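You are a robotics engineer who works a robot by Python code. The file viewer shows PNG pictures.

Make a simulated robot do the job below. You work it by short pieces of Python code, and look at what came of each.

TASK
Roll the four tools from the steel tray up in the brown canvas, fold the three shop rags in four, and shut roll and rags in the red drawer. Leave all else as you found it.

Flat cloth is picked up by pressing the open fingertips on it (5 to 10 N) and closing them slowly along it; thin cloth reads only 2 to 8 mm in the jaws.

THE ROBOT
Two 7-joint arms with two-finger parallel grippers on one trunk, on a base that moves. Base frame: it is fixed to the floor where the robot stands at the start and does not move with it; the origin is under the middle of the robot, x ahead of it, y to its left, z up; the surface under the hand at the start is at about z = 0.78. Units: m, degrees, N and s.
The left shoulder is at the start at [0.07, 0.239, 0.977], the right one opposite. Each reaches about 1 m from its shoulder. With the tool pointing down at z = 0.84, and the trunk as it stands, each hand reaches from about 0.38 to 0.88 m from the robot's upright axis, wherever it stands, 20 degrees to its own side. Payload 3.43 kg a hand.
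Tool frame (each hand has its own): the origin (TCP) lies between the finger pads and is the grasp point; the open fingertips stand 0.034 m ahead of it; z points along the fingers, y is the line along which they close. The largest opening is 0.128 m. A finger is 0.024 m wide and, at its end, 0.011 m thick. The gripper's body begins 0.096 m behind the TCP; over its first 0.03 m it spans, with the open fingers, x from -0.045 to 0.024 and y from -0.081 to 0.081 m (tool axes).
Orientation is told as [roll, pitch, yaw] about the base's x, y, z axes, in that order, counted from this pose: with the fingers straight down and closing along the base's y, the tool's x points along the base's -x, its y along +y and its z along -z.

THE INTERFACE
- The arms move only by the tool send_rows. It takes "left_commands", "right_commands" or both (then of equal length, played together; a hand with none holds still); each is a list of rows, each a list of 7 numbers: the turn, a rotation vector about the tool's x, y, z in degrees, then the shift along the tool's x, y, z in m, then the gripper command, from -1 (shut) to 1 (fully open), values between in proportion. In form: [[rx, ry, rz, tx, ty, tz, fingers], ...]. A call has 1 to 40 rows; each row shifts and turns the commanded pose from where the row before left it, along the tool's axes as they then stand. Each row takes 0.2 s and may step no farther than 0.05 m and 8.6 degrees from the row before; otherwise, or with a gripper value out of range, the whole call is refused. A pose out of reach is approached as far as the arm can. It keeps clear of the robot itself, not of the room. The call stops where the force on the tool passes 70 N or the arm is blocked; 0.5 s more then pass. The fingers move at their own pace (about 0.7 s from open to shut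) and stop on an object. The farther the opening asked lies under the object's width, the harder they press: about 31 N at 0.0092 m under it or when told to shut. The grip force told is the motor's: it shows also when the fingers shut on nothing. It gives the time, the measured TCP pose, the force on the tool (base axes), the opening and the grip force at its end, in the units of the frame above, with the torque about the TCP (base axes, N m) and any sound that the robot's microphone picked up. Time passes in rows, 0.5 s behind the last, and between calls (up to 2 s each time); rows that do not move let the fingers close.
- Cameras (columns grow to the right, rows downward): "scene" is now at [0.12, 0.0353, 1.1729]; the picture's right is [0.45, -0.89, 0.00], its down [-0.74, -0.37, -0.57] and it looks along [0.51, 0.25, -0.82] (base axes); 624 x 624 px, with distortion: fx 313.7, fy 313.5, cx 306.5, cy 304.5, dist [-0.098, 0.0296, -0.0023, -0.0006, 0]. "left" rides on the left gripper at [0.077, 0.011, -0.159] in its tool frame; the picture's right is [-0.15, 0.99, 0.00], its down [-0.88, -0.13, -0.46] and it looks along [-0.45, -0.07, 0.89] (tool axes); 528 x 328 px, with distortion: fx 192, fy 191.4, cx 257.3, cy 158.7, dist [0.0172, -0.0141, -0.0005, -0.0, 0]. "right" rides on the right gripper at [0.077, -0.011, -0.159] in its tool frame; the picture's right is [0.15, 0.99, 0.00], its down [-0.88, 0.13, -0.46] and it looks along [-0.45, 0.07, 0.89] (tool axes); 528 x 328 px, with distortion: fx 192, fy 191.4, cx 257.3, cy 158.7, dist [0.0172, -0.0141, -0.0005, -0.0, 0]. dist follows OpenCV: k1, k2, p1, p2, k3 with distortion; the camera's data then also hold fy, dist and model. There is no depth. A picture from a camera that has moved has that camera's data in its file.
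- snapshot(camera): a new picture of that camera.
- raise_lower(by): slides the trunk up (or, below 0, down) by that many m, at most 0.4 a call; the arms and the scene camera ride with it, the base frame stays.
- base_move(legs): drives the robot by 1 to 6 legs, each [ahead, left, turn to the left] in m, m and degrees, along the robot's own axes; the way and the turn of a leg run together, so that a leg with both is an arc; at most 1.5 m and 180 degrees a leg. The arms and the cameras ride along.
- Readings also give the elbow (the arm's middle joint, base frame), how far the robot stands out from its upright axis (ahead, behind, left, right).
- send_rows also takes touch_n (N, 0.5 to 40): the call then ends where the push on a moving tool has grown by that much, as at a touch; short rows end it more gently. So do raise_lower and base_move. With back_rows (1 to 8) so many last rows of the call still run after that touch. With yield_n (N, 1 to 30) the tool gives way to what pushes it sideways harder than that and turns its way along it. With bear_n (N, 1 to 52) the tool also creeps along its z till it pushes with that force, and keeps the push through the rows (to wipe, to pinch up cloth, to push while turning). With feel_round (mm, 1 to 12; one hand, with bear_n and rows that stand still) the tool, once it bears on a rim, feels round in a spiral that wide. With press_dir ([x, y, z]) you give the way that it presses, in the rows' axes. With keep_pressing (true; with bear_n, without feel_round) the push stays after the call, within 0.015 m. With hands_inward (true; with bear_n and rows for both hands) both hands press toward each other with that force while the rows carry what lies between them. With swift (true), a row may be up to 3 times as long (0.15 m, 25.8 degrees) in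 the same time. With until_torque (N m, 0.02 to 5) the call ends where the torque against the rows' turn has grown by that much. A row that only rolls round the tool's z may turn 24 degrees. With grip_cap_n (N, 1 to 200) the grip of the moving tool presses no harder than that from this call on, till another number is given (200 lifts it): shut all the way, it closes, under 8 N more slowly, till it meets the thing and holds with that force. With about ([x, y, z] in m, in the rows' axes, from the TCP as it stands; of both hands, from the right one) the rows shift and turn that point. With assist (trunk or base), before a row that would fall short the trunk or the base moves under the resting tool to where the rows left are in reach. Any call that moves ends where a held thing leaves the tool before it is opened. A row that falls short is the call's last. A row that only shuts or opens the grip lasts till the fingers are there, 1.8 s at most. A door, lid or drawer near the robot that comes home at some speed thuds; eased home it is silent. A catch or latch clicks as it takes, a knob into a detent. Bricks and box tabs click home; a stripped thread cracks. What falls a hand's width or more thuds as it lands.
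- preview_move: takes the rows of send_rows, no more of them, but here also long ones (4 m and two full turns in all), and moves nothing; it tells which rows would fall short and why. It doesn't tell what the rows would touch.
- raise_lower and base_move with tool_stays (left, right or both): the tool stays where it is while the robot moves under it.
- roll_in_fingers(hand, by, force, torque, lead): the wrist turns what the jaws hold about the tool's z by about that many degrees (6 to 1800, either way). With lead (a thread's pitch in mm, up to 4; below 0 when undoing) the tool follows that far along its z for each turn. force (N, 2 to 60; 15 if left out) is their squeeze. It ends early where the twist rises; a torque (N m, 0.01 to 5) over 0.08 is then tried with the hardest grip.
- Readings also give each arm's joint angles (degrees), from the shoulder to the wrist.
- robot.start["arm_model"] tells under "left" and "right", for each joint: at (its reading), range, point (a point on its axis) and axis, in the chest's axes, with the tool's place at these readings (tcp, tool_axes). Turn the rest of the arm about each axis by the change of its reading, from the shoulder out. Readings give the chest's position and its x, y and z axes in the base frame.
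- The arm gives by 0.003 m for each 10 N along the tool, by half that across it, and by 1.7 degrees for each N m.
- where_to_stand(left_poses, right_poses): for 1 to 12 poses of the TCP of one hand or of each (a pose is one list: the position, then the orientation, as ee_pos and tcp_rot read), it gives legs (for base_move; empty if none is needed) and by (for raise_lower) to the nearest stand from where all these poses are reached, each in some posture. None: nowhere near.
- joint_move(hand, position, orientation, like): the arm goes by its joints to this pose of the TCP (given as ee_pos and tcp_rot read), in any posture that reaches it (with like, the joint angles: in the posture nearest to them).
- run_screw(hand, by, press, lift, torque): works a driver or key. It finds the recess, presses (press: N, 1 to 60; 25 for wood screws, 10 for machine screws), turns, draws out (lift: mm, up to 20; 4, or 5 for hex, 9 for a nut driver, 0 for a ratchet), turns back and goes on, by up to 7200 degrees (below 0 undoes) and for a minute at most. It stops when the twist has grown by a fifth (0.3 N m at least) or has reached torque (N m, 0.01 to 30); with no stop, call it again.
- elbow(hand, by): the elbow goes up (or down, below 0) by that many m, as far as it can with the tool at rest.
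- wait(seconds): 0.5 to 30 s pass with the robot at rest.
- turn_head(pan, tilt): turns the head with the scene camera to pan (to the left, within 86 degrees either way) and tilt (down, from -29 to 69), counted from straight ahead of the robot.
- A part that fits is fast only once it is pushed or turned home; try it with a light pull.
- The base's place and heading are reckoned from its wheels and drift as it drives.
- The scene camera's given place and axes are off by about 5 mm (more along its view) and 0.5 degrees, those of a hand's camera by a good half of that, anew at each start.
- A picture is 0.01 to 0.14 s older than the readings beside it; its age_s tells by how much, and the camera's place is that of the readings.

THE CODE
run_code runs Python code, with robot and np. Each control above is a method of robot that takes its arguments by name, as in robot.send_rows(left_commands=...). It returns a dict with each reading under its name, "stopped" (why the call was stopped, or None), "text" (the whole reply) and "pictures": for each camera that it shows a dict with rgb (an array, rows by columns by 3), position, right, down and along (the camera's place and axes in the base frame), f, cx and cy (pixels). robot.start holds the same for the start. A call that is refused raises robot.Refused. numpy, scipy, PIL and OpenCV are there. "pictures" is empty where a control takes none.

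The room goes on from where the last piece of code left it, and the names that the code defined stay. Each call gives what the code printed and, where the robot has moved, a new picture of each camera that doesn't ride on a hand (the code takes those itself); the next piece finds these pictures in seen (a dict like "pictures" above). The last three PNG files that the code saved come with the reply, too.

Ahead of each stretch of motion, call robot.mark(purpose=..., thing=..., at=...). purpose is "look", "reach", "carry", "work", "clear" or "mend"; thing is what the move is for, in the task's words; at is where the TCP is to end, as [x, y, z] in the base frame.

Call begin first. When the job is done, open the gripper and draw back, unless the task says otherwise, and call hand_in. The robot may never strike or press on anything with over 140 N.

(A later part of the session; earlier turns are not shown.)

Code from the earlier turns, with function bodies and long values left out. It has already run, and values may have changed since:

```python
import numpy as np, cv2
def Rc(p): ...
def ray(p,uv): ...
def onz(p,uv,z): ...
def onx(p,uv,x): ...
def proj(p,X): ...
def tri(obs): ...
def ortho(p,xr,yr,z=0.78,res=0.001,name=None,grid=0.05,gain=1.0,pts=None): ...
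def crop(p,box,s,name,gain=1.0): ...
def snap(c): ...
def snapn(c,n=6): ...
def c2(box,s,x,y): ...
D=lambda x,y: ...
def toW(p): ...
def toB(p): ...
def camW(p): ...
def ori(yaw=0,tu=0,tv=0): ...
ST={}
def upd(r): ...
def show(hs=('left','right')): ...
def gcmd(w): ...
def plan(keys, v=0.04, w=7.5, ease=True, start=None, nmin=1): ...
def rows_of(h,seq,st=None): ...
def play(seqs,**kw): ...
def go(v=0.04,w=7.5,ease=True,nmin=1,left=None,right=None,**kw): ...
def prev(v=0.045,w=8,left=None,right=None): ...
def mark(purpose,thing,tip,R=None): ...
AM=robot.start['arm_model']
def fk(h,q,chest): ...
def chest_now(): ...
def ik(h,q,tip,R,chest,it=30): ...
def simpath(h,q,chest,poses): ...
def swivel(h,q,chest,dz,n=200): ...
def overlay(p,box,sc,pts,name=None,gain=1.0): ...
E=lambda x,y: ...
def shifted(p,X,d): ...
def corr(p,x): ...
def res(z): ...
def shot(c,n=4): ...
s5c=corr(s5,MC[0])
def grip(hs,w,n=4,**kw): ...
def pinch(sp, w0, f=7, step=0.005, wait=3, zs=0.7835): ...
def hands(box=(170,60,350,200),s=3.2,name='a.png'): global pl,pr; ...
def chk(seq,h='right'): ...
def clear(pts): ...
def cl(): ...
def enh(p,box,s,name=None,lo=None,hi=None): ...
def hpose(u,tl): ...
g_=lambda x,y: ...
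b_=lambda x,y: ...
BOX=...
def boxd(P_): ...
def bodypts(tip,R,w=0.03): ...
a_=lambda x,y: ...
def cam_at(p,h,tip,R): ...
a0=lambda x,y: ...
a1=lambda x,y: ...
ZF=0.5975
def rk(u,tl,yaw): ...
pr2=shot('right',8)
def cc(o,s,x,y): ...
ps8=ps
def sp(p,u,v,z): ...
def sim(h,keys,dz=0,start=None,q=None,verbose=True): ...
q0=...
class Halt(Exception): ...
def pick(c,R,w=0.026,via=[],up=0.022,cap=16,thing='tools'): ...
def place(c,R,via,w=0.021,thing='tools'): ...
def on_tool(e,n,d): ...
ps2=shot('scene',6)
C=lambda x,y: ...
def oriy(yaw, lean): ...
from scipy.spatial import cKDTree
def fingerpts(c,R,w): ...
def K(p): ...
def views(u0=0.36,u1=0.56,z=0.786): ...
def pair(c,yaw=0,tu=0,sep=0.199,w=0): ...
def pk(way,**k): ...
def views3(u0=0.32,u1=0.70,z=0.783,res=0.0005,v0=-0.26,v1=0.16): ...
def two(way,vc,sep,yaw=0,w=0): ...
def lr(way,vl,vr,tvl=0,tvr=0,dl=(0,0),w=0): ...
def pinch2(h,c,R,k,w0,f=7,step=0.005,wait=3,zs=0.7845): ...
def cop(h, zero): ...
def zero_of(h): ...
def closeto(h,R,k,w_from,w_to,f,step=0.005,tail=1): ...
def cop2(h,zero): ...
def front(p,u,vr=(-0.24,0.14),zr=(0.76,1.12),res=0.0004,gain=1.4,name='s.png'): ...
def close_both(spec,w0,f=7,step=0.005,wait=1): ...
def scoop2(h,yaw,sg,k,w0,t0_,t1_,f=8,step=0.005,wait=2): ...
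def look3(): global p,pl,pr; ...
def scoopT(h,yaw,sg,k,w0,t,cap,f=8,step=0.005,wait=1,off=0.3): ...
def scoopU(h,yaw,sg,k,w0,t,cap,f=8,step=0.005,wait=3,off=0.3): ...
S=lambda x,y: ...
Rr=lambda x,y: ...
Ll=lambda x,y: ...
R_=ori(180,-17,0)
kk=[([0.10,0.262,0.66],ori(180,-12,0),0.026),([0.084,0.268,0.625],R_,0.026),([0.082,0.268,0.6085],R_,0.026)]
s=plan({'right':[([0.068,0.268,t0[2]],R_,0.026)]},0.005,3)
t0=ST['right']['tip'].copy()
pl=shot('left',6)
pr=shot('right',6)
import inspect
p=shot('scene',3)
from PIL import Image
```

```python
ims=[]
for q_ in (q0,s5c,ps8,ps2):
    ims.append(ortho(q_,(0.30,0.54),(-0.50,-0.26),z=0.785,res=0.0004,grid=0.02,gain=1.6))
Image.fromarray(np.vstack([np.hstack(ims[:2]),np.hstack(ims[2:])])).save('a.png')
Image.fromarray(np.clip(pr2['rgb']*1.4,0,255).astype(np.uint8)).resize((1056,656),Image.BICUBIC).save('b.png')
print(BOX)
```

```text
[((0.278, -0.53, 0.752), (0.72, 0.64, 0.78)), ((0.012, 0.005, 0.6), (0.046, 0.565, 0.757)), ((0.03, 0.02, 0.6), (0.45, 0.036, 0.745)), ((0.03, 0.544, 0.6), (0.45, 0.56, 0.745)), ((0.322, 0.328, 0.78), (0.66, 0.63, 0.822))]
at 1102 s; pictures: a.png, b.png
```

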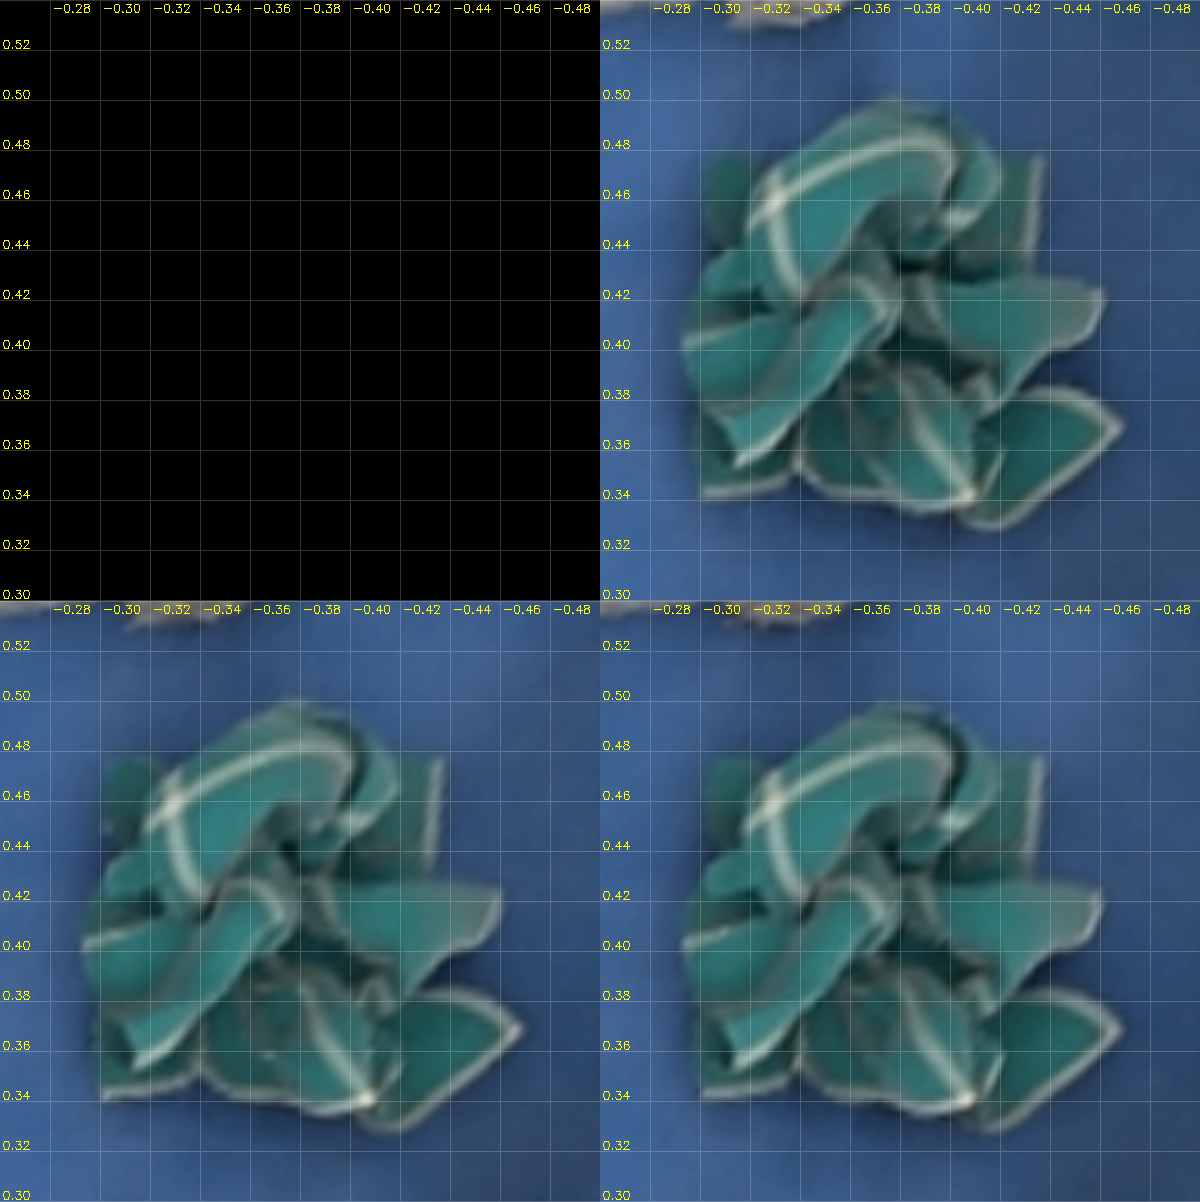

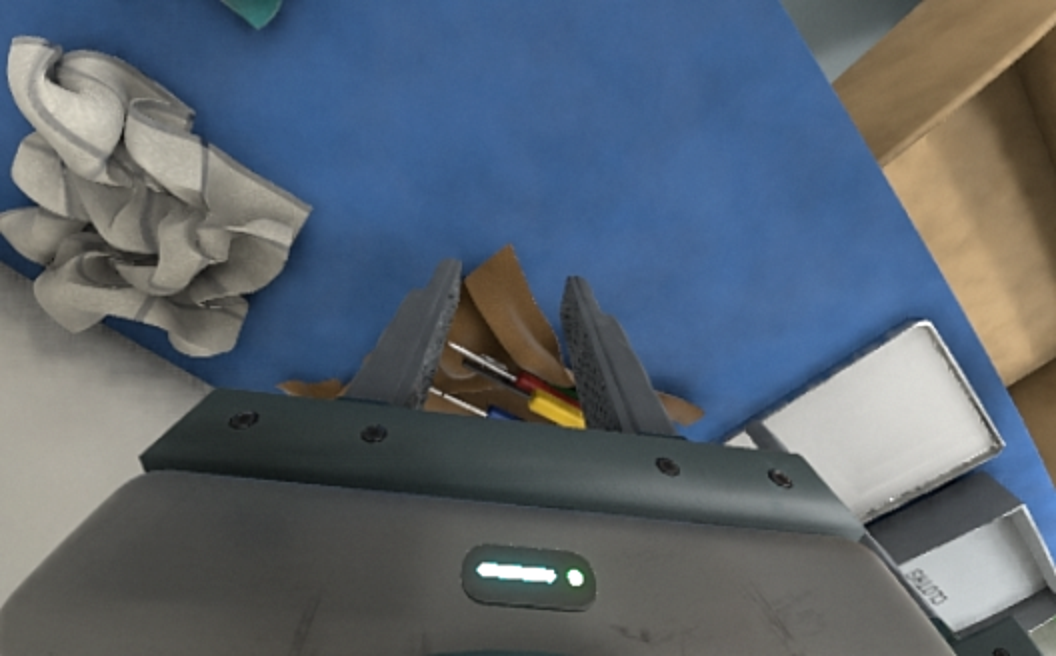

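```python
for yaw,tu,tv in [(90,0,0),(90,-10,0),(90,-10,-10),(135,0,0),(180,0,0),(90,0,-20),(135,-10,-15)]:
    print('---',yaw,tu,tv)
    KK=[([0.15,0.19,0.84],ori(175,-3),0.03),([0.30,0.02,0.88],ori((175+yaw)/2,tu/2,tv/2),0.04),([0.44,-0.22,0.87],ori(yaw,tu,tv),0.045),([0.465,-0.305,0.79],ori(yaw,tu,tv),0.045)]
    sim('right',KK)
```

```text
--- 90 0 0
right [0.15 0.19 0.84] clear 0.214 err 0.000 [ 62.  -2. -99. 122.  64. -97. -51.] [ 0.33 -0.1   1.08]
right [0.3  0.02 0.88] clear 0.118 err 0.000 [ 66.  27. -87. 127.  68. -97. -34.] [ 0.32 -0.32  1.12]
right [ 0.44 -0.22  0.87] clear -0.019 err 0.000 [ 65.  53. -78. 108.  73. -87. -36.] [ 0.22 -0.47  1.17]
right [ 0.465 -0.305  0.79 ] clear -0.040 err 0.000 [ 59.  55. -79.  93.  72. -76. -51.] [ 0.19 -0.48  1.15]
--- 90 -10 0
right [0.15 0.19 0.84] clear 0.214 err 0.000 [ 62.  -2. -99. 122.  64. -97. -51.] [ 0.33 -0.1   1.08]
right [0.3  0.02 0.88] clear 0.117 err 0.000 [ 66.  27. -85. 123.  74. -96. -38.] [ 0.32 -0.32  1.12]
right [ 0.44 -0.22  0.87] clear 0.005 err 0.000 [ 67.  49. -79.  98.  82. -93. -42.] [ 0.24 -0.45  1.17]
right [ 0.465 -0.305  0.79 ] clear -0.009 err 0.000 [ 62.  50. -80.  83.  79. -84. -58.] [ 0.22 -0.46  1.15]
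--- 90 -10 -10
right [0.15 0.19 0.84] clear 0.214 err 0.000 [ 62.  -2. -99. 122.  64. -97. -51.] [ 0.33 -0.1   1.08]
right [0.3  0.02 0.88] clear 0.134 err 0.000 [  67.   24.  -87.  122.   74. -100.  -36.] [ 0.33 -0.29  1.13]
right [ 0.44 -0.22  0.87] clear 0.030 err 0.000 [ 69.  44. -83.  99.  77. -99. -36.] [ 0.27 -0.43  1.17]
right [ 0.465 -0.305  0.79 ] clear 0.011 err 0.000 [ 64.  47. -85.  85.  72. -89. -50.] [ 0.24 -0.44  1.15]
--- 135 0 0
right [0.15 0.19 0.84] clear 0.214 err 0.000 [ 62.  -2. -99. 122.  64. -97. -51.] [ 0.33 -0.1   1.08]
right [0.3  0.02 0.88] clear 0.119 err 0.000 [ 69.  27. -90. 127.  69. -93. -55.] [ 0.33 -0.32  1.14]
right [ 0.44 -0.22  0.87] clear -0.016 err 0.000 [ 71.  53. -86. 108.  75. -83. -80.] [ 0.22 -0.47  1.19]
right [ 0.465 -0.305  0.79 ] clear -0.034 err 0.000 [ 65.  56. -87.  93.  74. -73. -95.] [ 0.2  -0.49  1.17]
--- 180 0 0
right [0.15 0.19 0.84] clear 0.214 err 0.000 [ 62.  -2. -99. 122.  64. -97. -51.] [ 0.33 -0.1   1.08]
right [0.3  0.02 0.88] clear 0.121 err 0.000 [ 72.  27. -94. 127.  70. -90. -77.] [ 0.33 -0.32  1.16]
right [ 0.44 -0.22  0.87] clear -0.015 err 0.000 [  76.   53.  -93.  108.   77.  -79. -124.] [ 0.23 -0.47  1.21]
right [ 0.465 -0.305  0.79 ] clear -0.028 err 0.000 [  70.   56.  -95.   93.   77.  -69. -139.] [ 0.21 -0.49  1.19]
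--- 90 0 -20
right [0.15 0.19 0.84] clear 0.214 err 0.000 [ 62.  -2. -99. 122.  64. -97. -51.] [ 0.33 -0.1   1.08]
right [0.3  0.02 0.88] clear 0.151 err 0.000 [  68.   21.  -90.  123.   71. -105.  -30.] [ 0.34 -0.27  1.13]
right [ 0.44 -0.22  0.87] clear 0.037 err 0.000 [  70.   43.  -87.  107.   64. -102.  -25.] [ 0.27 -0.42  1.17]
right [ 0.465 -0.305  0.79 ] clear 0.009 err 0.000 [ 65.  47. -90.  96.  58. -89. -37.] [ 0.24 -0.44  1.15]
--- 135 -10 -15
right [0.15 0.19 0.84] clear 0.214 err 0.000 [ 62.  -2. -99. 122.  64. -97. -51.] [ 0.33 -0.1   1.08]
right [0.3  0.02 0.88] clear 0.143 err 0.000 [ 71.  22. -91. 120.  76. -99. -56.] [ 0.34 -0.28  1.15]
right [ 0.44 -0.22  0.87] clear 0.045 err 0.000 [ 74.  42. -91.  98.  77. -98. -77.] [ 0.28 -0.41  1.19]
right [ 0.465 -0.305  0.79 ] clear 0.026 err 0.000 [ 69.  45. -93.  85.  72. -88. -91.] [ 0.26 -0.43  1.16]
at 1102 s; pictures: none, as the robot has not moved
```

```python
print(AM['right']['range'])
def swivel(h,q,tip,R,dz,ch=None,n=40):
    ch=ch or chest_now(); q=np.array(q,float); z0=fk(h,q,ch)[2][3][2]
    for i in range(400):
        p_,Rq,pts,ax=fk(h,q,ch)
        if abs(pts[3][2]-z0)>=abs(dz): break
        J=np.r_[np.cross(ax,p_-pts).T,ax.T]; nv=np.linalg.svd(J)[2][-1]
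        d=fk(h,q+nv*0.5,ch)[2][3][2]-pts[3][2]
        q=q+nv*np.sign(d*dz)*1.0
        q,e,pts=ik(h,q,tip,R,ch)
    return q,pts
for yaw in (90,135,180,45):
    R=ori(yaw); T=[0.465,-0.305,0.79]
    KK=[([0.15,0.19,0.84],ori(175,-3),0.03),([0.30,0.02,0.88],ori((175+yaw)/2),0.04),([0.44,-0.22,0.87],R,0.045),(T,R,0.045)]
    q,_=sim('right',KK,verbose=False)
    for dz in (0.05,0.1,0.15,0.2):
        q2,pts=swivel('right',q,T,R,dz); print(yaw,dz,q2.round(),pts[3].round(2),'clear %.3f'%clear(pts))
```

```text
[[-66.0, 170.0], [-23.0, 147.0], [-124, 124], [2.0, 144.0], [-164.0, 164.0], [-115.0, 115.0], [-172.0, 172.0]]
90 0.05 [  74.   55. -101.   93.   78.  -66.  -48.] [ 0.22 -0.48  1.2 ] clear -0.025
90 0.1 [  87.   52. -122.   93.   86.  -56.  -47.] [ 0.24 -0.47  1.25] clear -0.011
90 0.15 [  88.   52. -124.   93.   86.  -55.  -47.] [ 0.24 -0.47  1.26] clear -0.009
90 0.2 [  88.   52. -124.   93.   86.  -55.  -47.] [ 0.24 -0.47  1.26] clear -0.009
135 0.05 [  79.   54. -109.   93.   81.  -62.  -93.] [ 0.22 -0.48  1.22] clear -0.021
135 0.1 [  88.   52. -123.   93.   86.  -55.  -92.] [ 0.24 -0.47  1.25] clear -0.010
135 0.15 [  88.   52. -123.   93.   86.  -55.  -92.] [ 0.24 -0.47  1.25] clear -0.010
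135 0.2 [  88.   52. -123.   93.   86.  -55.  -92.] [ 0.24 -0.47  1.25] clear -0.010
180 0.05 [  84.   53. -117.   93.   84.  -59. -137.] [ 0.23 -0.48  1.24] clear -0.016
180 0.1 [  88.   52. -124.   93.   87.  -54. -137.] [ 0.24 -0.47  1.26] clear -0.009
180 0.15 [  88.   52. -124.   93.   87.  -54. -137.] [ 0.24 -0.47  1.26] clear -0.009
180 0.2 [  88.   52. -124.   93.   87.  -54. -137.] [ 0.24 -0.47  1.26] clear -0.009
45 0.05 [ 67.  56. -91.  93.  75. -71.  -5.] [ 0.2  -0.49  1.18] clear -0.031
45 0.1 [  82.   54. -113.   93.   82.  -60.   -2.] [ 0.23 -0.48  1.23] clear -0.018
45 0.15 [  88.   52. -123.   93.   86.  -55.   -2.] [ 0.24 -0.47  1.25] clear -0.010
45 0.2 [  88.   52. -123.   93.   86.  -55.   -2.] [ 0.24 -0.47  1.25] clear -0.010
at 1102 s; pictures: none, as the robot has not moved
```

```python
for yaw,tu,tv in ((90,0,0),(45,-8,-8),(45,-14,-14),(90,0,-15),(0,-15,0),(180,-15,0),(180,-20,0)):
    R=ori(yaw,tu,tv); T=[0.465,-0.305,0.785]
    KK=[([0.15,0.19,0.84],ori(175,-3),0.03),([0.30,0.02,0.88],ori((175+yaw)/2,tu/2,tv/2),0.04),([0.44,-0.22,0.87],R,0.045),(T,R,0.045)]
    q,_=sim('right',KK,verbose=False)
    for dz in (0.001,0.06,-0.1,-0.15,-0.2):
        q2,pts=swivel('right',q,T,R,dz); print(yaw,tu,tv,dz,q2.round(),pts[3].round(2),'clear %.3f'%clear(pts))
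```

```text
90 0 0 0.001 [ 59.  55. -80.  93.  72. -75. -51.] [ 0.19 -0.48  1.15] clear -0.040
90 0 0 0.06 [  76.   55. -106.   93.   80.  -64.  -48.] [ 0.22 -0.48  1.21] clear -0.021
90 0 0 -0.1 [ 36.  47. -42.  93.  56. -94. -60.] [ 0.16 -0.45  1.05] clear -0.049
90 0 0 -0.15 [  29.   39.  -25.   93.   46. -104.  -68.] [ 0.15 -0.41  1.  ] clear -0.034
90 0 0 -0.2 [  25.   27.   -7.   93.   30. -113.  -81.] [ 0.15 -0.34  0.95] clear 0.028
45 -8 -8 0.001 [ 59.  48. -77.  86.  69. -90.  -7.] [ 0.23 -0.45  1.13] clear -0.003
45 -8 -8 0.06 [  73.   48. -101.   86.   79.  -78.   -3.] [ 0.25 -0.45  1.19] clear 0.011
45 -8 -8 -0.1 [  38.   39.  -39.   86.   47. -108.  -18.] [ 0.19 -0.4   1.03] clear 0.002
45 -8 -8 -0.15 [  34.   33.  -28.   86.   38. -114.  -25.] [ 0.19 -0.37  0.99] clear 0.018
45 -8 -8 -0.2 [  34.   33.  -28.   86.   38. -114.  -25.] [ 0.19 -0.37  0.99] clear 0.018
45 -14 -14 0.001 [ 62.  43. -82.  80.  69. -96.  -6.] [ 0.26 -0.42  1.13] clear 0.031
45 -14 -14 0.06 [  75.   42. -105.   80.   82.  -84.   -3.] [ 0.28 -0.41  1.19] clear 0.044
45 -14 -14 -0.1 [  42.   35.  -43.   80.   44. -114.  -19.] [ 0.22 -0.37  1.03] clear 0.036
45 -14 -14 -0.15 [  42.   35.  -43.   80.   44. -114.  -19.] [ 0.22 -0.38  1.03] clear 0.036
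45 -14 -14 -0.2 [  42.   35.  -43.   80.   44. -114.  -19.] [ 0.22 -0.38  1.03] clear 0.036
90 0 -15 0.001 [ 64.  50. -88.  95.  61. -85. -40.] [ 0.23 -0.45  1.15] clear -0.004
90 0 -15 0.06 [  78.   48. -110.   95.   69.  -74.  -35.] [ 0.26 -0.45  1.21] clear 0.012
90 0 -15 -0.1 [  40.   43.  -51.   95.   44. -102.  -53.] [ 0.19 -0.43  1.05] clear -0.018
90 0 -15 -0.15 [  32.   37.  -35.   95.   34. -110.  -62.] [ 0.17 -0.39  1.  ] clear -0.008
90 0 -15 -0.2 [  28.   30.  -24.   95.   24. -114.  -71.] [ 0.16 -0.35  0.96] clear 0.018
0 -15 0 0.001 [ 56.  46. -69.  76.  75. -94.  28.] [ 0.23 -0.43  1.11] clear 0.005
0 -15 0 0.06 [ 70.  47. -94.  76.  88. -82.  30.] [ 0.25 -0.44  1.17] clear 0.015
0 -15 0 -0.1 [  38.   33.  -28.   76.   47. -115.   16.] [ 0.2  -0.37  1.01] clear 0.031
0 -15 0 -0.15 [  38.   33.  -29.   76.   48. -114.   17.] [ 0.21 -0.37  1.01] clear 0.029
0 -15 0 -0.2 [  38.   33.  -29.   76.   48. -114.   17.] [ 0.21 -0.37  1.01] clear 0.029
180 -15 0 0.001 [  69.   47.  -92.   76.   87.  -83. -150.] [ 0.25 -0.44  1.17] clear 0.014
180 -15 0 0.06 [  83.   45. -118.   76.  101.  -70. -151.] [ 0.28 -0.43  1.23] clear 0.031
180 -15 0 -0.1 [  46.   41.  -49.   76.   64. -103. -156.] [ 0.22 -0.41  1.07] clear 0.010
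180 -15 0 -0.15 [  38.   34.  -30.   76.   49. -113. -163.] [ 0.21 -0.38  1.02] clear 0.027
180 -15 0 -0.2 [  38.   33.  -29.   76.   48. -114. -163.] [ 0.21 -0.37  1.01] clear 0.029
180 -20 0 0.001 [  69.   44.  -91.   70.   90.  -87. -154.] [ 0.27 -0.42  1.16] clear 0.031
180 -20 0 0.06 [  82.   41. -118.   70.  106.  -75. -156.] [ 0.29 -0.41  1.22] clear 0.049
180 -20 0 -0.1 [  47.   38.  -47.   70.   62. -108. -159.] [ 0.23 -0.39  1.06] clear 0.032
180 -20 0 -0.15 [  43.   34.  -36.   70.   53. -114. -163.] [ 0.23 -0.37  1.03] clear 0.042
180 -20 0 -0.2 [  43.   34.  -36.   70.   53. -114. -163.] [ 0.23 -0.37  1.03] clear 0.042
at 1102 s; pictures: none, as the robot has not moved
```

```python
R=ori(180,-21,-3)
KK=[([0.135,0.20,0.82],ori(180,-4),0.03),([0.29,0.03,0.875],ori(180,-10),0.035),([0.43,-0.19,0.875],ori(180,-19,-3),0.04),([0.478,-0.295,0.845],R,0.04)]
sim('right',KK); prev(right=KK)
mark('reach','teal shop rag',[0.465,-0.305,0.785],R)
go(right=KK[:3],v=0.04,ease=True) if False else None
```

```text
right [0.135 0.2   0.82 ] clear 0.214 err 0.000 [  60.   -3. -102.  120.   63.  -94.  -55.] [ 0.32 -0.09  1.07]
right [0.29  0.03  0.875] clear 0.126 err 0.000 [ 71.  26. -92. 120.  80. -89. -85.] [ 0.33 -0.31  1.16]
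right [ 0.43  -0.19   0.875] clear 0.046 err 0.000 [  76.   42.  -91.   92.   92.  -94. -130.] [ 0.29 -0.41  1.2 ]
right [ 0.478 -0.295  0.845] clear 0.039 err 0.000 [  74.   43.  -92.   72.   91.  -94. -150.] [ 0.28 -0.42  1.19]
16 rows: every row is in reach
at 1102 s; pictures: scene
```

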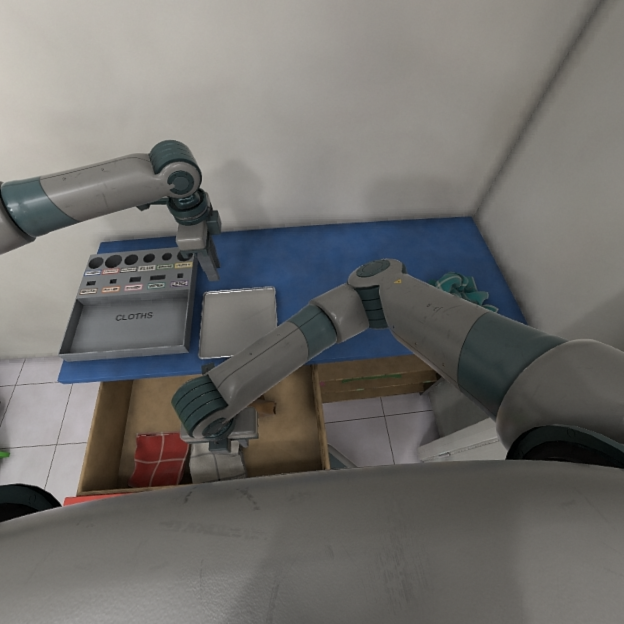

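```python
KK=[([0.135,0.20,0.82],ori(180,-4),0.03),([0.29,0.03,0.875],ori(180,-10),0.035),([0.42,-0.17,0.875],ori(180,-19,-3),0.04),([0.472,-0.265,0.855],R,0.04)]
go(right=KK,v=0.04); show(['right']); cl()
pr=shot('right'); p=shot('scene',3)
crop(pr,(130,20,390,220),4,'a.png',1.5)
ortho(pr,(0.30,0.54),(-0.50,-0.24),z=0.783,res=0.0003,grid=0.02,gain=1.6,name='b.png')
```

```text
t 1106.2 stopped None
right tip [ 0.474  -0.2651  0.8561] rpy [  3.4 -20.8 179.4] F [0.6 0.3 1.2] w 0.0407 gf 0.0 q [74.4, 42.5, -90.4, 76.8, 90.4, -95.5, -144.9] el [ 0.28 -0.41  1.19]
  > right joints allow a turn about the tool's z of: [310.0, -20.0]
clear now 0.043 stands out [0.76, 0.3, 0.52, 0.58] chest [-0.1118  0.0874  1.2842]
at 1106 s; pictures: scene, a.png, b.png
```

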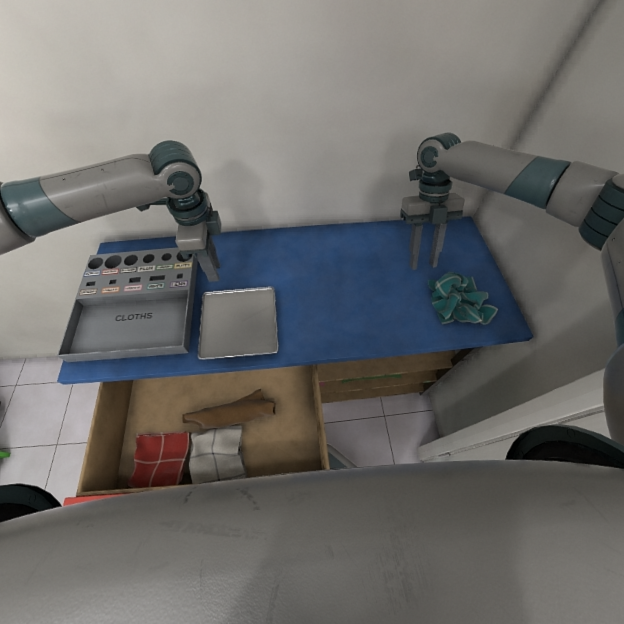

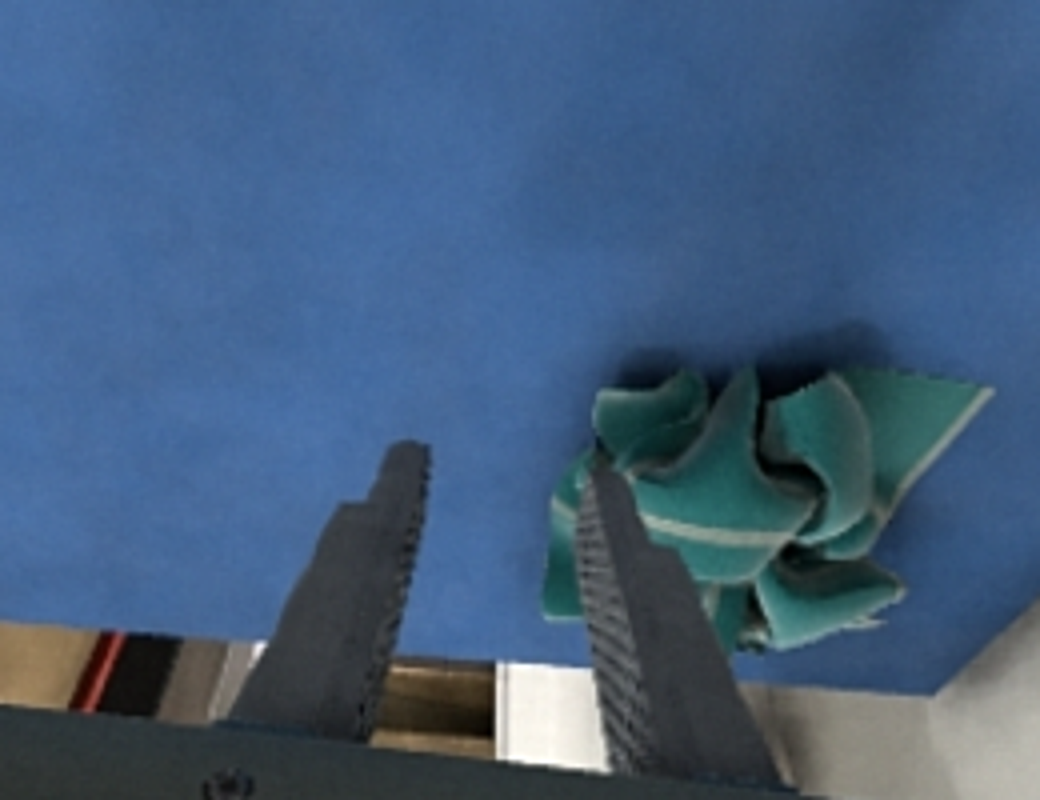

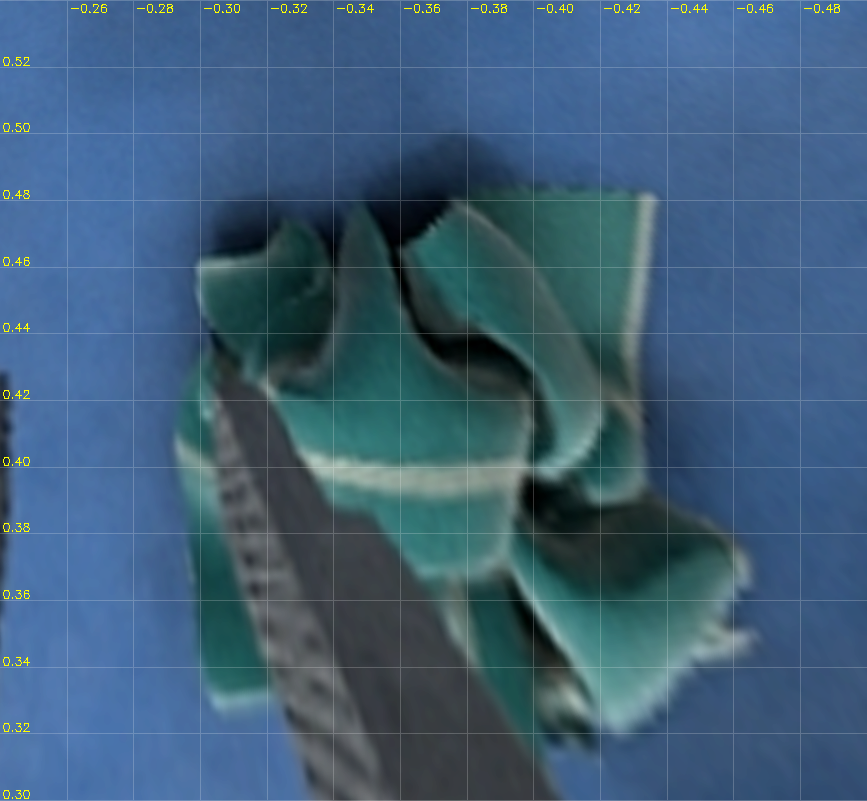

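```python
R=ori(180,-21,0)
KK=[([0.474,-0.305,0.822],R,0.046),([0.464,-0.311,0.793],R,0.046),([0.461,-0.311,0.7865],R,0.046)]
sim('right',KK)
mark('reach','teal shop rag',[0.461,-0.311,0.785],R)
go(right=KK,v=0.022); show(['right']); cl()
pr=shot('right'); crop(pr,(170,50,350,200),5,'a.png',1.5)
```

```text
right [ 0.474 -0.305  0.822] clear 0.033 err 0.000 [  71.   44.  -90.   70.   91.  -92. -154.] [ 0.27 -0.42  1.18]
right [ 0.464 -0.311  0.793] clear 0.029 err 0.000 [  69.   44.  -91.   69.   90.  -89. -155.] [ 0.27 -0.43  1.16]
right [ 0.461 -0.311  0.786] clear 0.029 err 0.000 [  68.   44.  -91.   69.   90.  -89. -154.] [ 0.26 -0.43  1.16]
t 1109.0 stopped None
right tip [ 0.461  -0.3102  0.7859] rpy [  -0.2  -21.  -179.9] F [0.6 0.1 1.5] w 0.0467 gf 0.1 q [68.5, 44.7, -91.0, 70.1, 90.2, -88.3, -154.3] el [ 0.26 -0.43  1.16]
  > right joints allow a turn about the tool's z of: [320.0, -10.0]
clear now 0.026 stands out [0.74, 0.3, 0.52, 0.59] chest [-0.1118  0.0872  1.2834]
at 1109 s; pictures: scene, a.png
```

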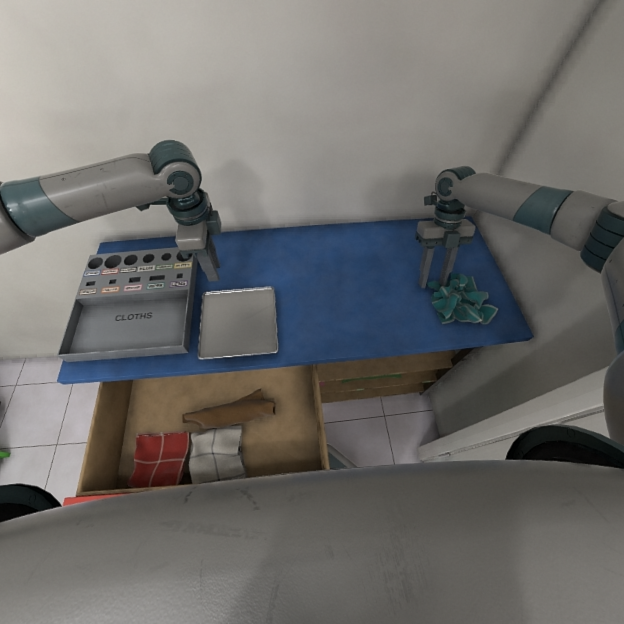

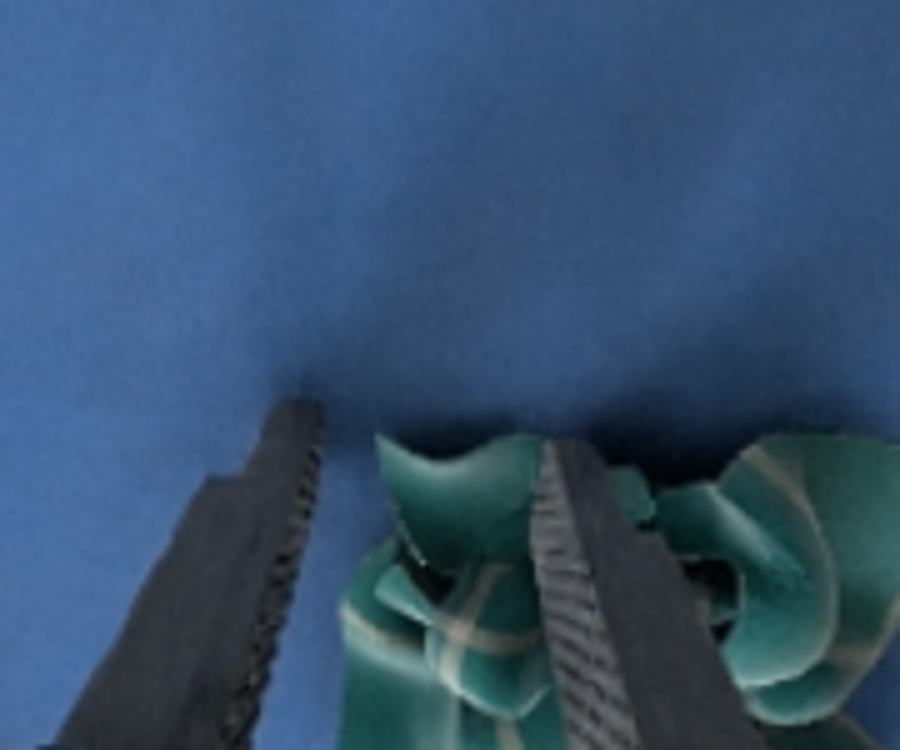

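```python
mark('work','teal shop rag',[0.461,-0.311,0.784],R)
t0=ST['right']['tip'].copy(); ws=[0.046,0.046]+list(np.linspace(0.046,0,9)[1:])+[0,0]
play({'right':[(t0,R,w_) for w_ in ws]},bear_n=6); show(['right'])
pr=shot('right'); crop(pr,(170,50,350,200),5,'a.png',1.5)
```

```text
t 1113.2 stopped None
right tip [ 0.4599 -0.3105  0.7845] rpy [   0.2  -21.1 -179.9] F [-0.6 -1.7  6.9] w 0.0019 gf 31.2 q [68.3, 44.5, -91.0, 70.0, 89.9, -88.4, -154.2] el [ 0.26 -0.43  1.16]
  > right joints allow a turn about the tool's z of: [320.0, -10.0]
at 1113 s; pictures: scene, a.png
```

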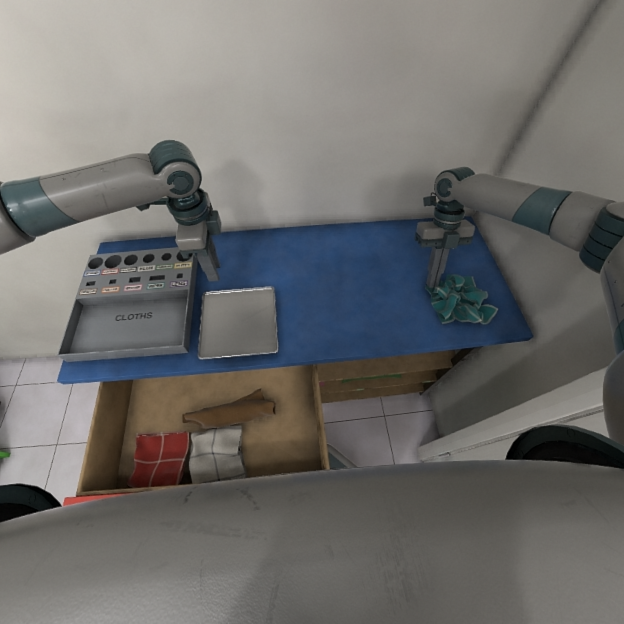

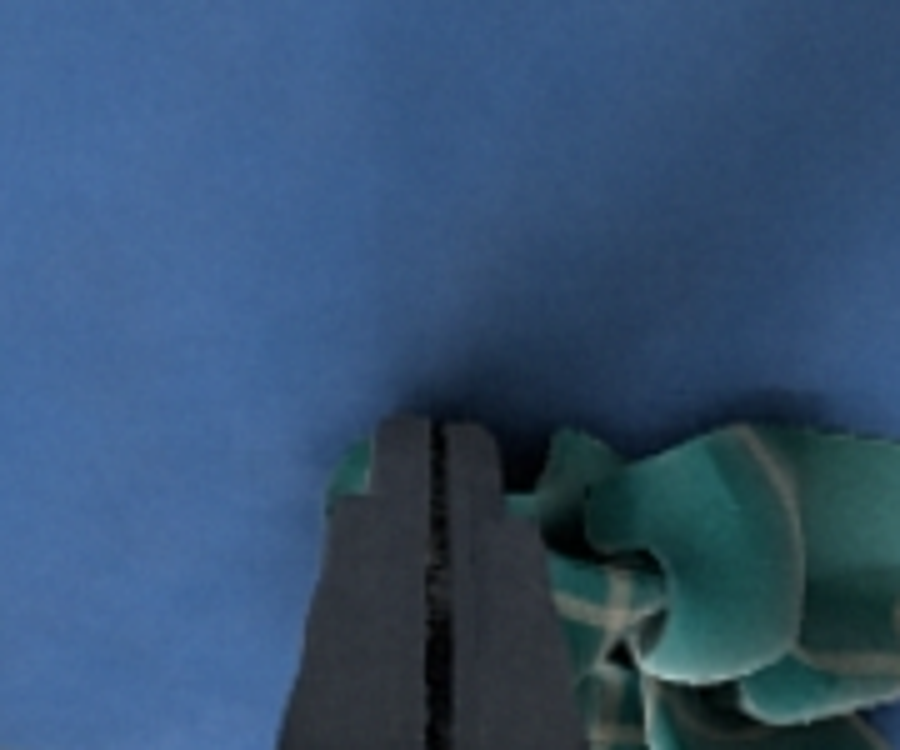

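```python
mark('carry','teal shop rag',[0.55,0.07,0.80],ori(180))
KK=[([0.468,-0.295,0.805],R,0),([0.495,-0.21,0.822],ori(180,-17),0),([0.515,-0.11,0.825],ori(180,-10),0)]
sim('right',KK)
go(right=KK,v=0.03); show(['right']); cl()
p=shot('scene',3); ortho(p,(0.28,0.66),(-0.50,0.12),z=0.783,res=0.0006,grid=0.05,gain=1.5,name='s.png')
```

```text
right [ 0.468 -0.295  0.805] clear 0.035 err 0.000 [  70.   43.  -91.   70.   91.  -90. -153.] [ 0.27 -0.42  1.17]
right [ 0.495 -0.21   0.822] clear 0.042 err 0.000 [  72.   37.  -90.   74.   89.  -89. -143.] [ 0.3  -0.39  1.17]
right [ 0.515 -0.11   0.825] clear 0.076 err 0.000 [  72.   30.  -90.   78.   84.  -85. -132.] [ 0.32 -0.34  1.17]
t 1115.6 stopped None
right tip [ 0.5144 -0.1085  0.8235] rpy [  -0.5  -10.  -179.9] F [ 0.7 -0.6  0.9] w 0.0019 gf 30.7 q [71.6, 31.0, -88.6, 79.4, 83.6, -85.3, -131.3] el [ 0.32 -0.34  1.16]
  > right joints allow a turn about the tool's z of: [300.0, -40.0]
clear now 0.102 stands out [0.77, 0.3, 0.52, 0.51] chest [-0.1117  0.0878  1.2835]
at 1116 s; pictures: scene, s.png
```

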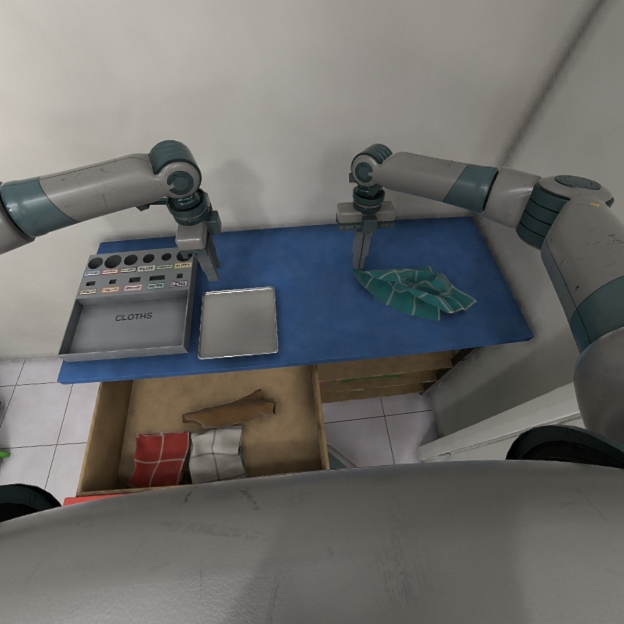

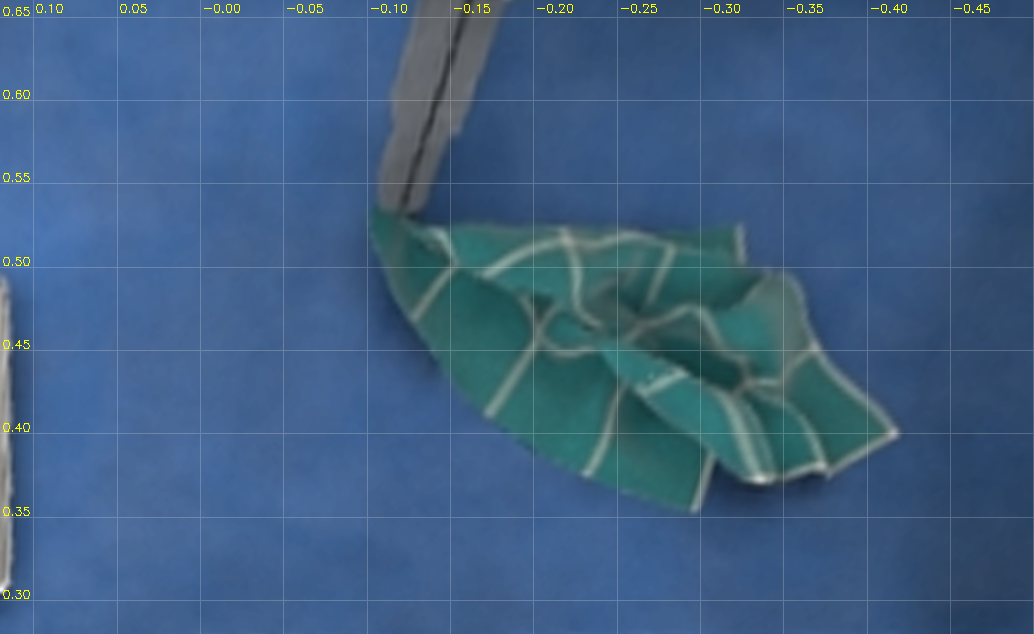

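```python
KK=[([0.535,-0.02,0.818],ori(180,-4),0),([0.548,0.05,0.802],ori(180),0),([0.552,0.075,0.790],ori(180),0)]
sim('right',KK)
print(cKDTree(bodypts(ST['left']['tip'],ST['left']['R'],0.025)).query(bodypts(np.array(KK[-1][0]),KK[-1][1],0.04))[0].min())
```

```text
right [ 0.535 -0.02   0.818] clear 0.100 err 0.000 [  72.   22.  -90.   77.   78.  -82. -124.] [ 0.35 -0.28  1.15]
right [0.548 0.05  0.802] clear 0.108 err 0.000 [  71.   14.  -91.   72.   74.  -79. -120.] [ 0.36 -0.22  1.14]
right [0.552 0.075 0.79 ] clear 0.108 err 0.000 [  70.   10.  -91.   67.   73.  -79. -121.] [ 0.36 -0.19  1.14]
0.06679245930957238
at 1116 s; pictures: none, as the robot has not moved
```

```python
mark('carry','teal shop rag',KK[-1][0],ori(180))
go(right=KK,v=0.03); show(['right'])
p=shot('scene',3); ortho(p,(0.32,0.66),(-0.30,0.16),z=0.783,res=0.00045,grid=0.02,gain=1.5,name='s.png')
pr=shot('right'); pl=shot('left'); crop(pr,(170,50,400,220),4.5,'a.png',1.5)
ortho(pl,(0.32,0.66),(-0.30,0.16),z=0.783,res=0.00045,grid=0.02,gain=1.5,name='b.png')
```

```text
t 1118.5 stopped None
right tip [0.5527 0.0738 0.7889] rpy [  0.4   0.1 179.8] F [0.7 0.1 0.8] w 0.0019 gf 31.1 q [70.6, 10.3, -92.0, 68.1, 73.6, -78.1, -119.6] el [ 0.36 -0.19  1.14]
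  > right joints allow a turn about the tool's z of: [330.0, -50.0]
at 1119 s; pictures: scene, s.png, a.png, b.png
```

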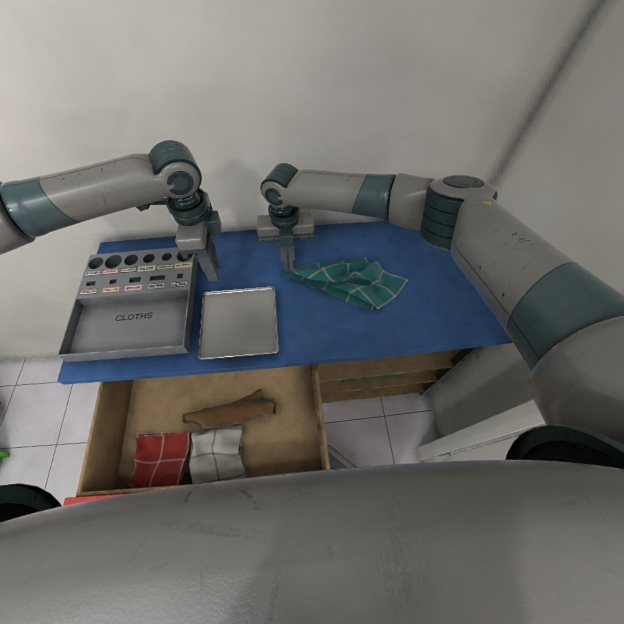

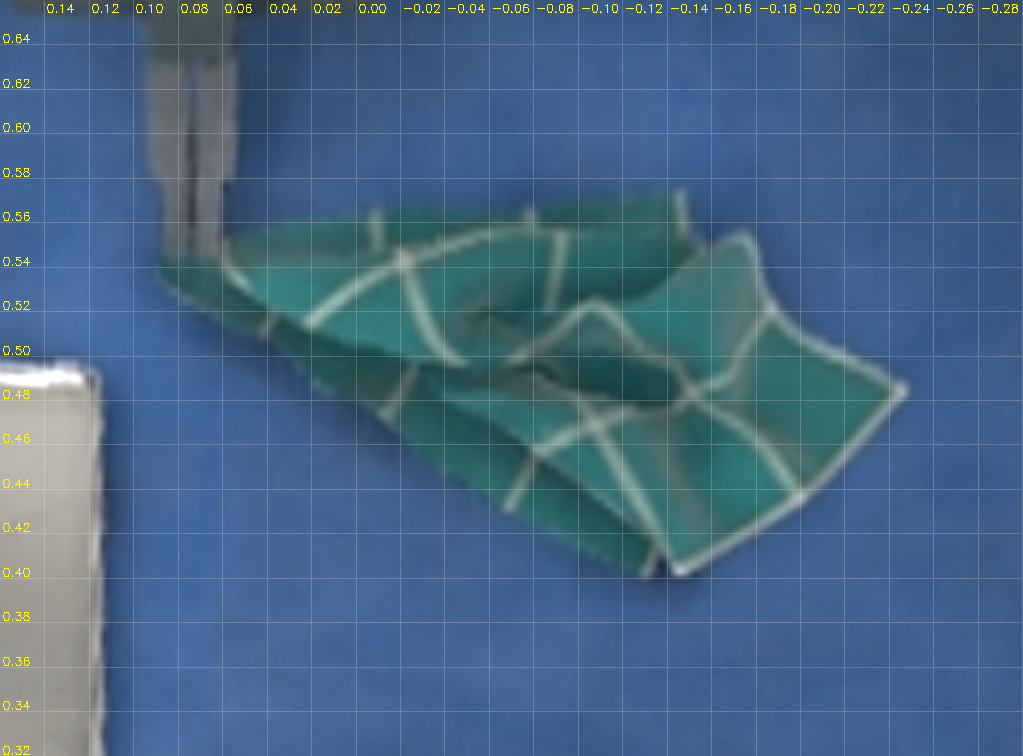

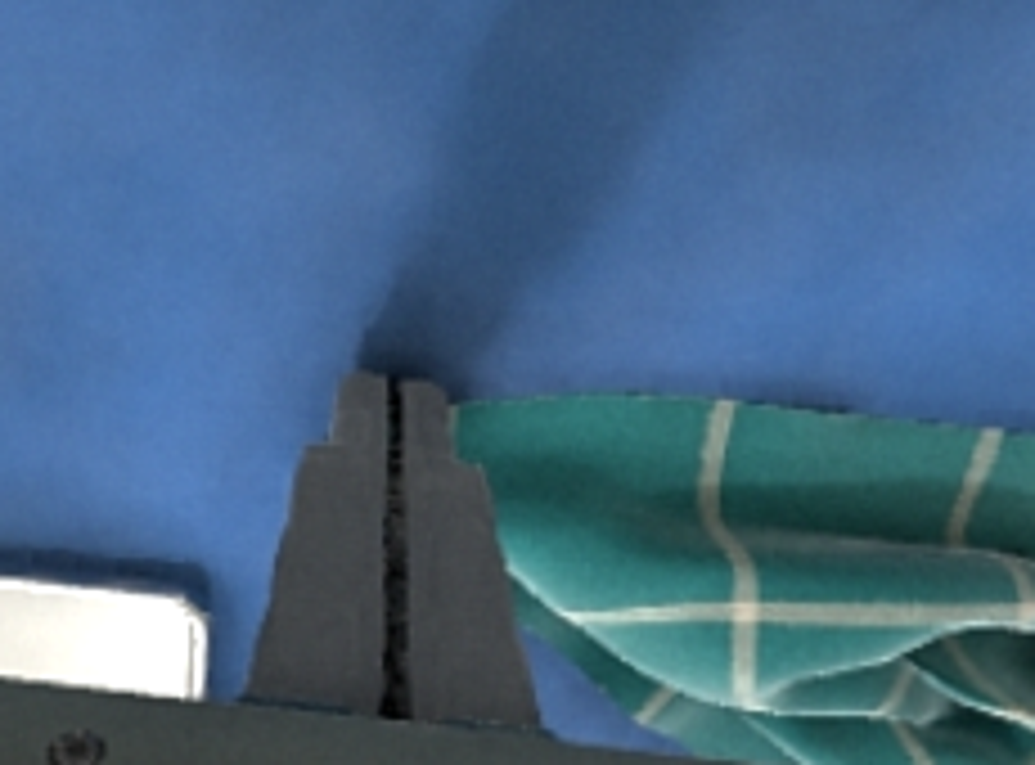

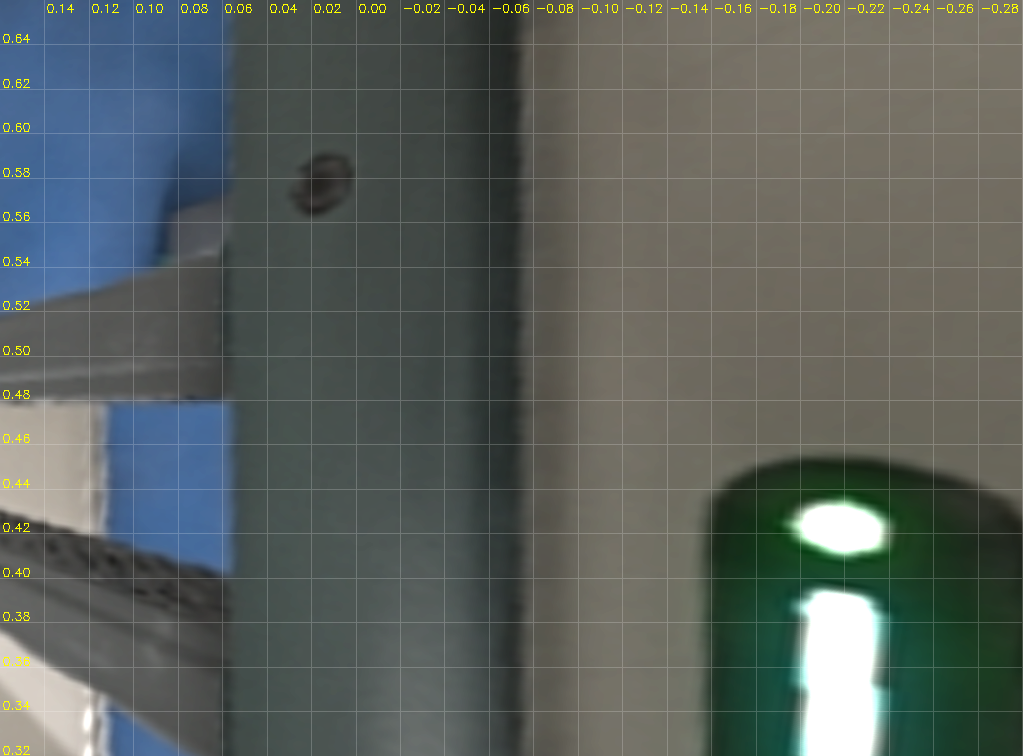

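```python
mark('clear','teal shop rag',[0.555,0.10,0.82],ori(180))
go(right=[([0.553,0.080,0.790],ori(180),0.02),([0.554,0.088,0.791],ori(180),0.028)],v=0.006,nmin=3)
KK=[([0.556,0.100,0.800],ori(180),0.028),([0.558,0.09,0.835],ori(175),0.03),([0.565,-0.03,0.85],ori(130),0.04),([0.56,-0.125,0.83],ori(95),0.045)]
sim('right',KK)
mark('reach','teal shop rag',[0.56,-0.128,0.785],ori(95))
go(right=KK,v=0.035); show(['right']); cl()
p=shot('scene',3); ortho(p,(0.38,0.66),(-0.26,0.16),z=0.783,res=0.0004,grid=0.02,gain=1.5,name='s.png')
pr=shot('right'); pl=shot('left'); 
ortho(pr,(0.44,0.64),(-0.22,0.0),z=0.783,res=0.0003,grid=0.02,gain=1.5,name='b.png')
```

```text
right [0.556 0.1   0.8  ] clear 0.104 err 0.000 [  71.    7.  -91.   64.   74.  -79. -120.] [ 0.36 -0.17  1.14]
right [0.558 0.09  0.835] clear 0.102 err 0.000 [  73.    9.  -90.   68.   76.  -82. -114.] [ 0.37 -0.18  1.16]
right [ 0.565 -0.03   0.85 ] clear 0.095 err 0.000 [ 73.  23. -86.  77.  75. -84. -75.] [ 0.35 -0.29  1.16]
right [ 0.56  -0.125  0.83 ] clear 0.095 err 0.000 [ 69.  32. -83.  80.  73. -83. -47.] [ 0.31 -0.35  1.15]
t 1123.5 stopped None
right tip [ 0.5599 -0.1248  0.8303] rpy [ 0.1 -0.1 95. ] F [0.9 0.1 0.7] w 0.0441 gf 0.0 q [69.1, 32.6, -82.6, 80.6, 73.3, -83.1, -46.8] el [ 0.31 -0.35  1.15]
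  > right joints allow a turn about the tool's z of: [240.0, -120.0]
clear now 0.092 stands out [0.74, 0.3, 0.52, 0.52] chest [-0.1115  0.0879  1.2832]
at 1123 s; pictures: scene, s.png, b.png
```

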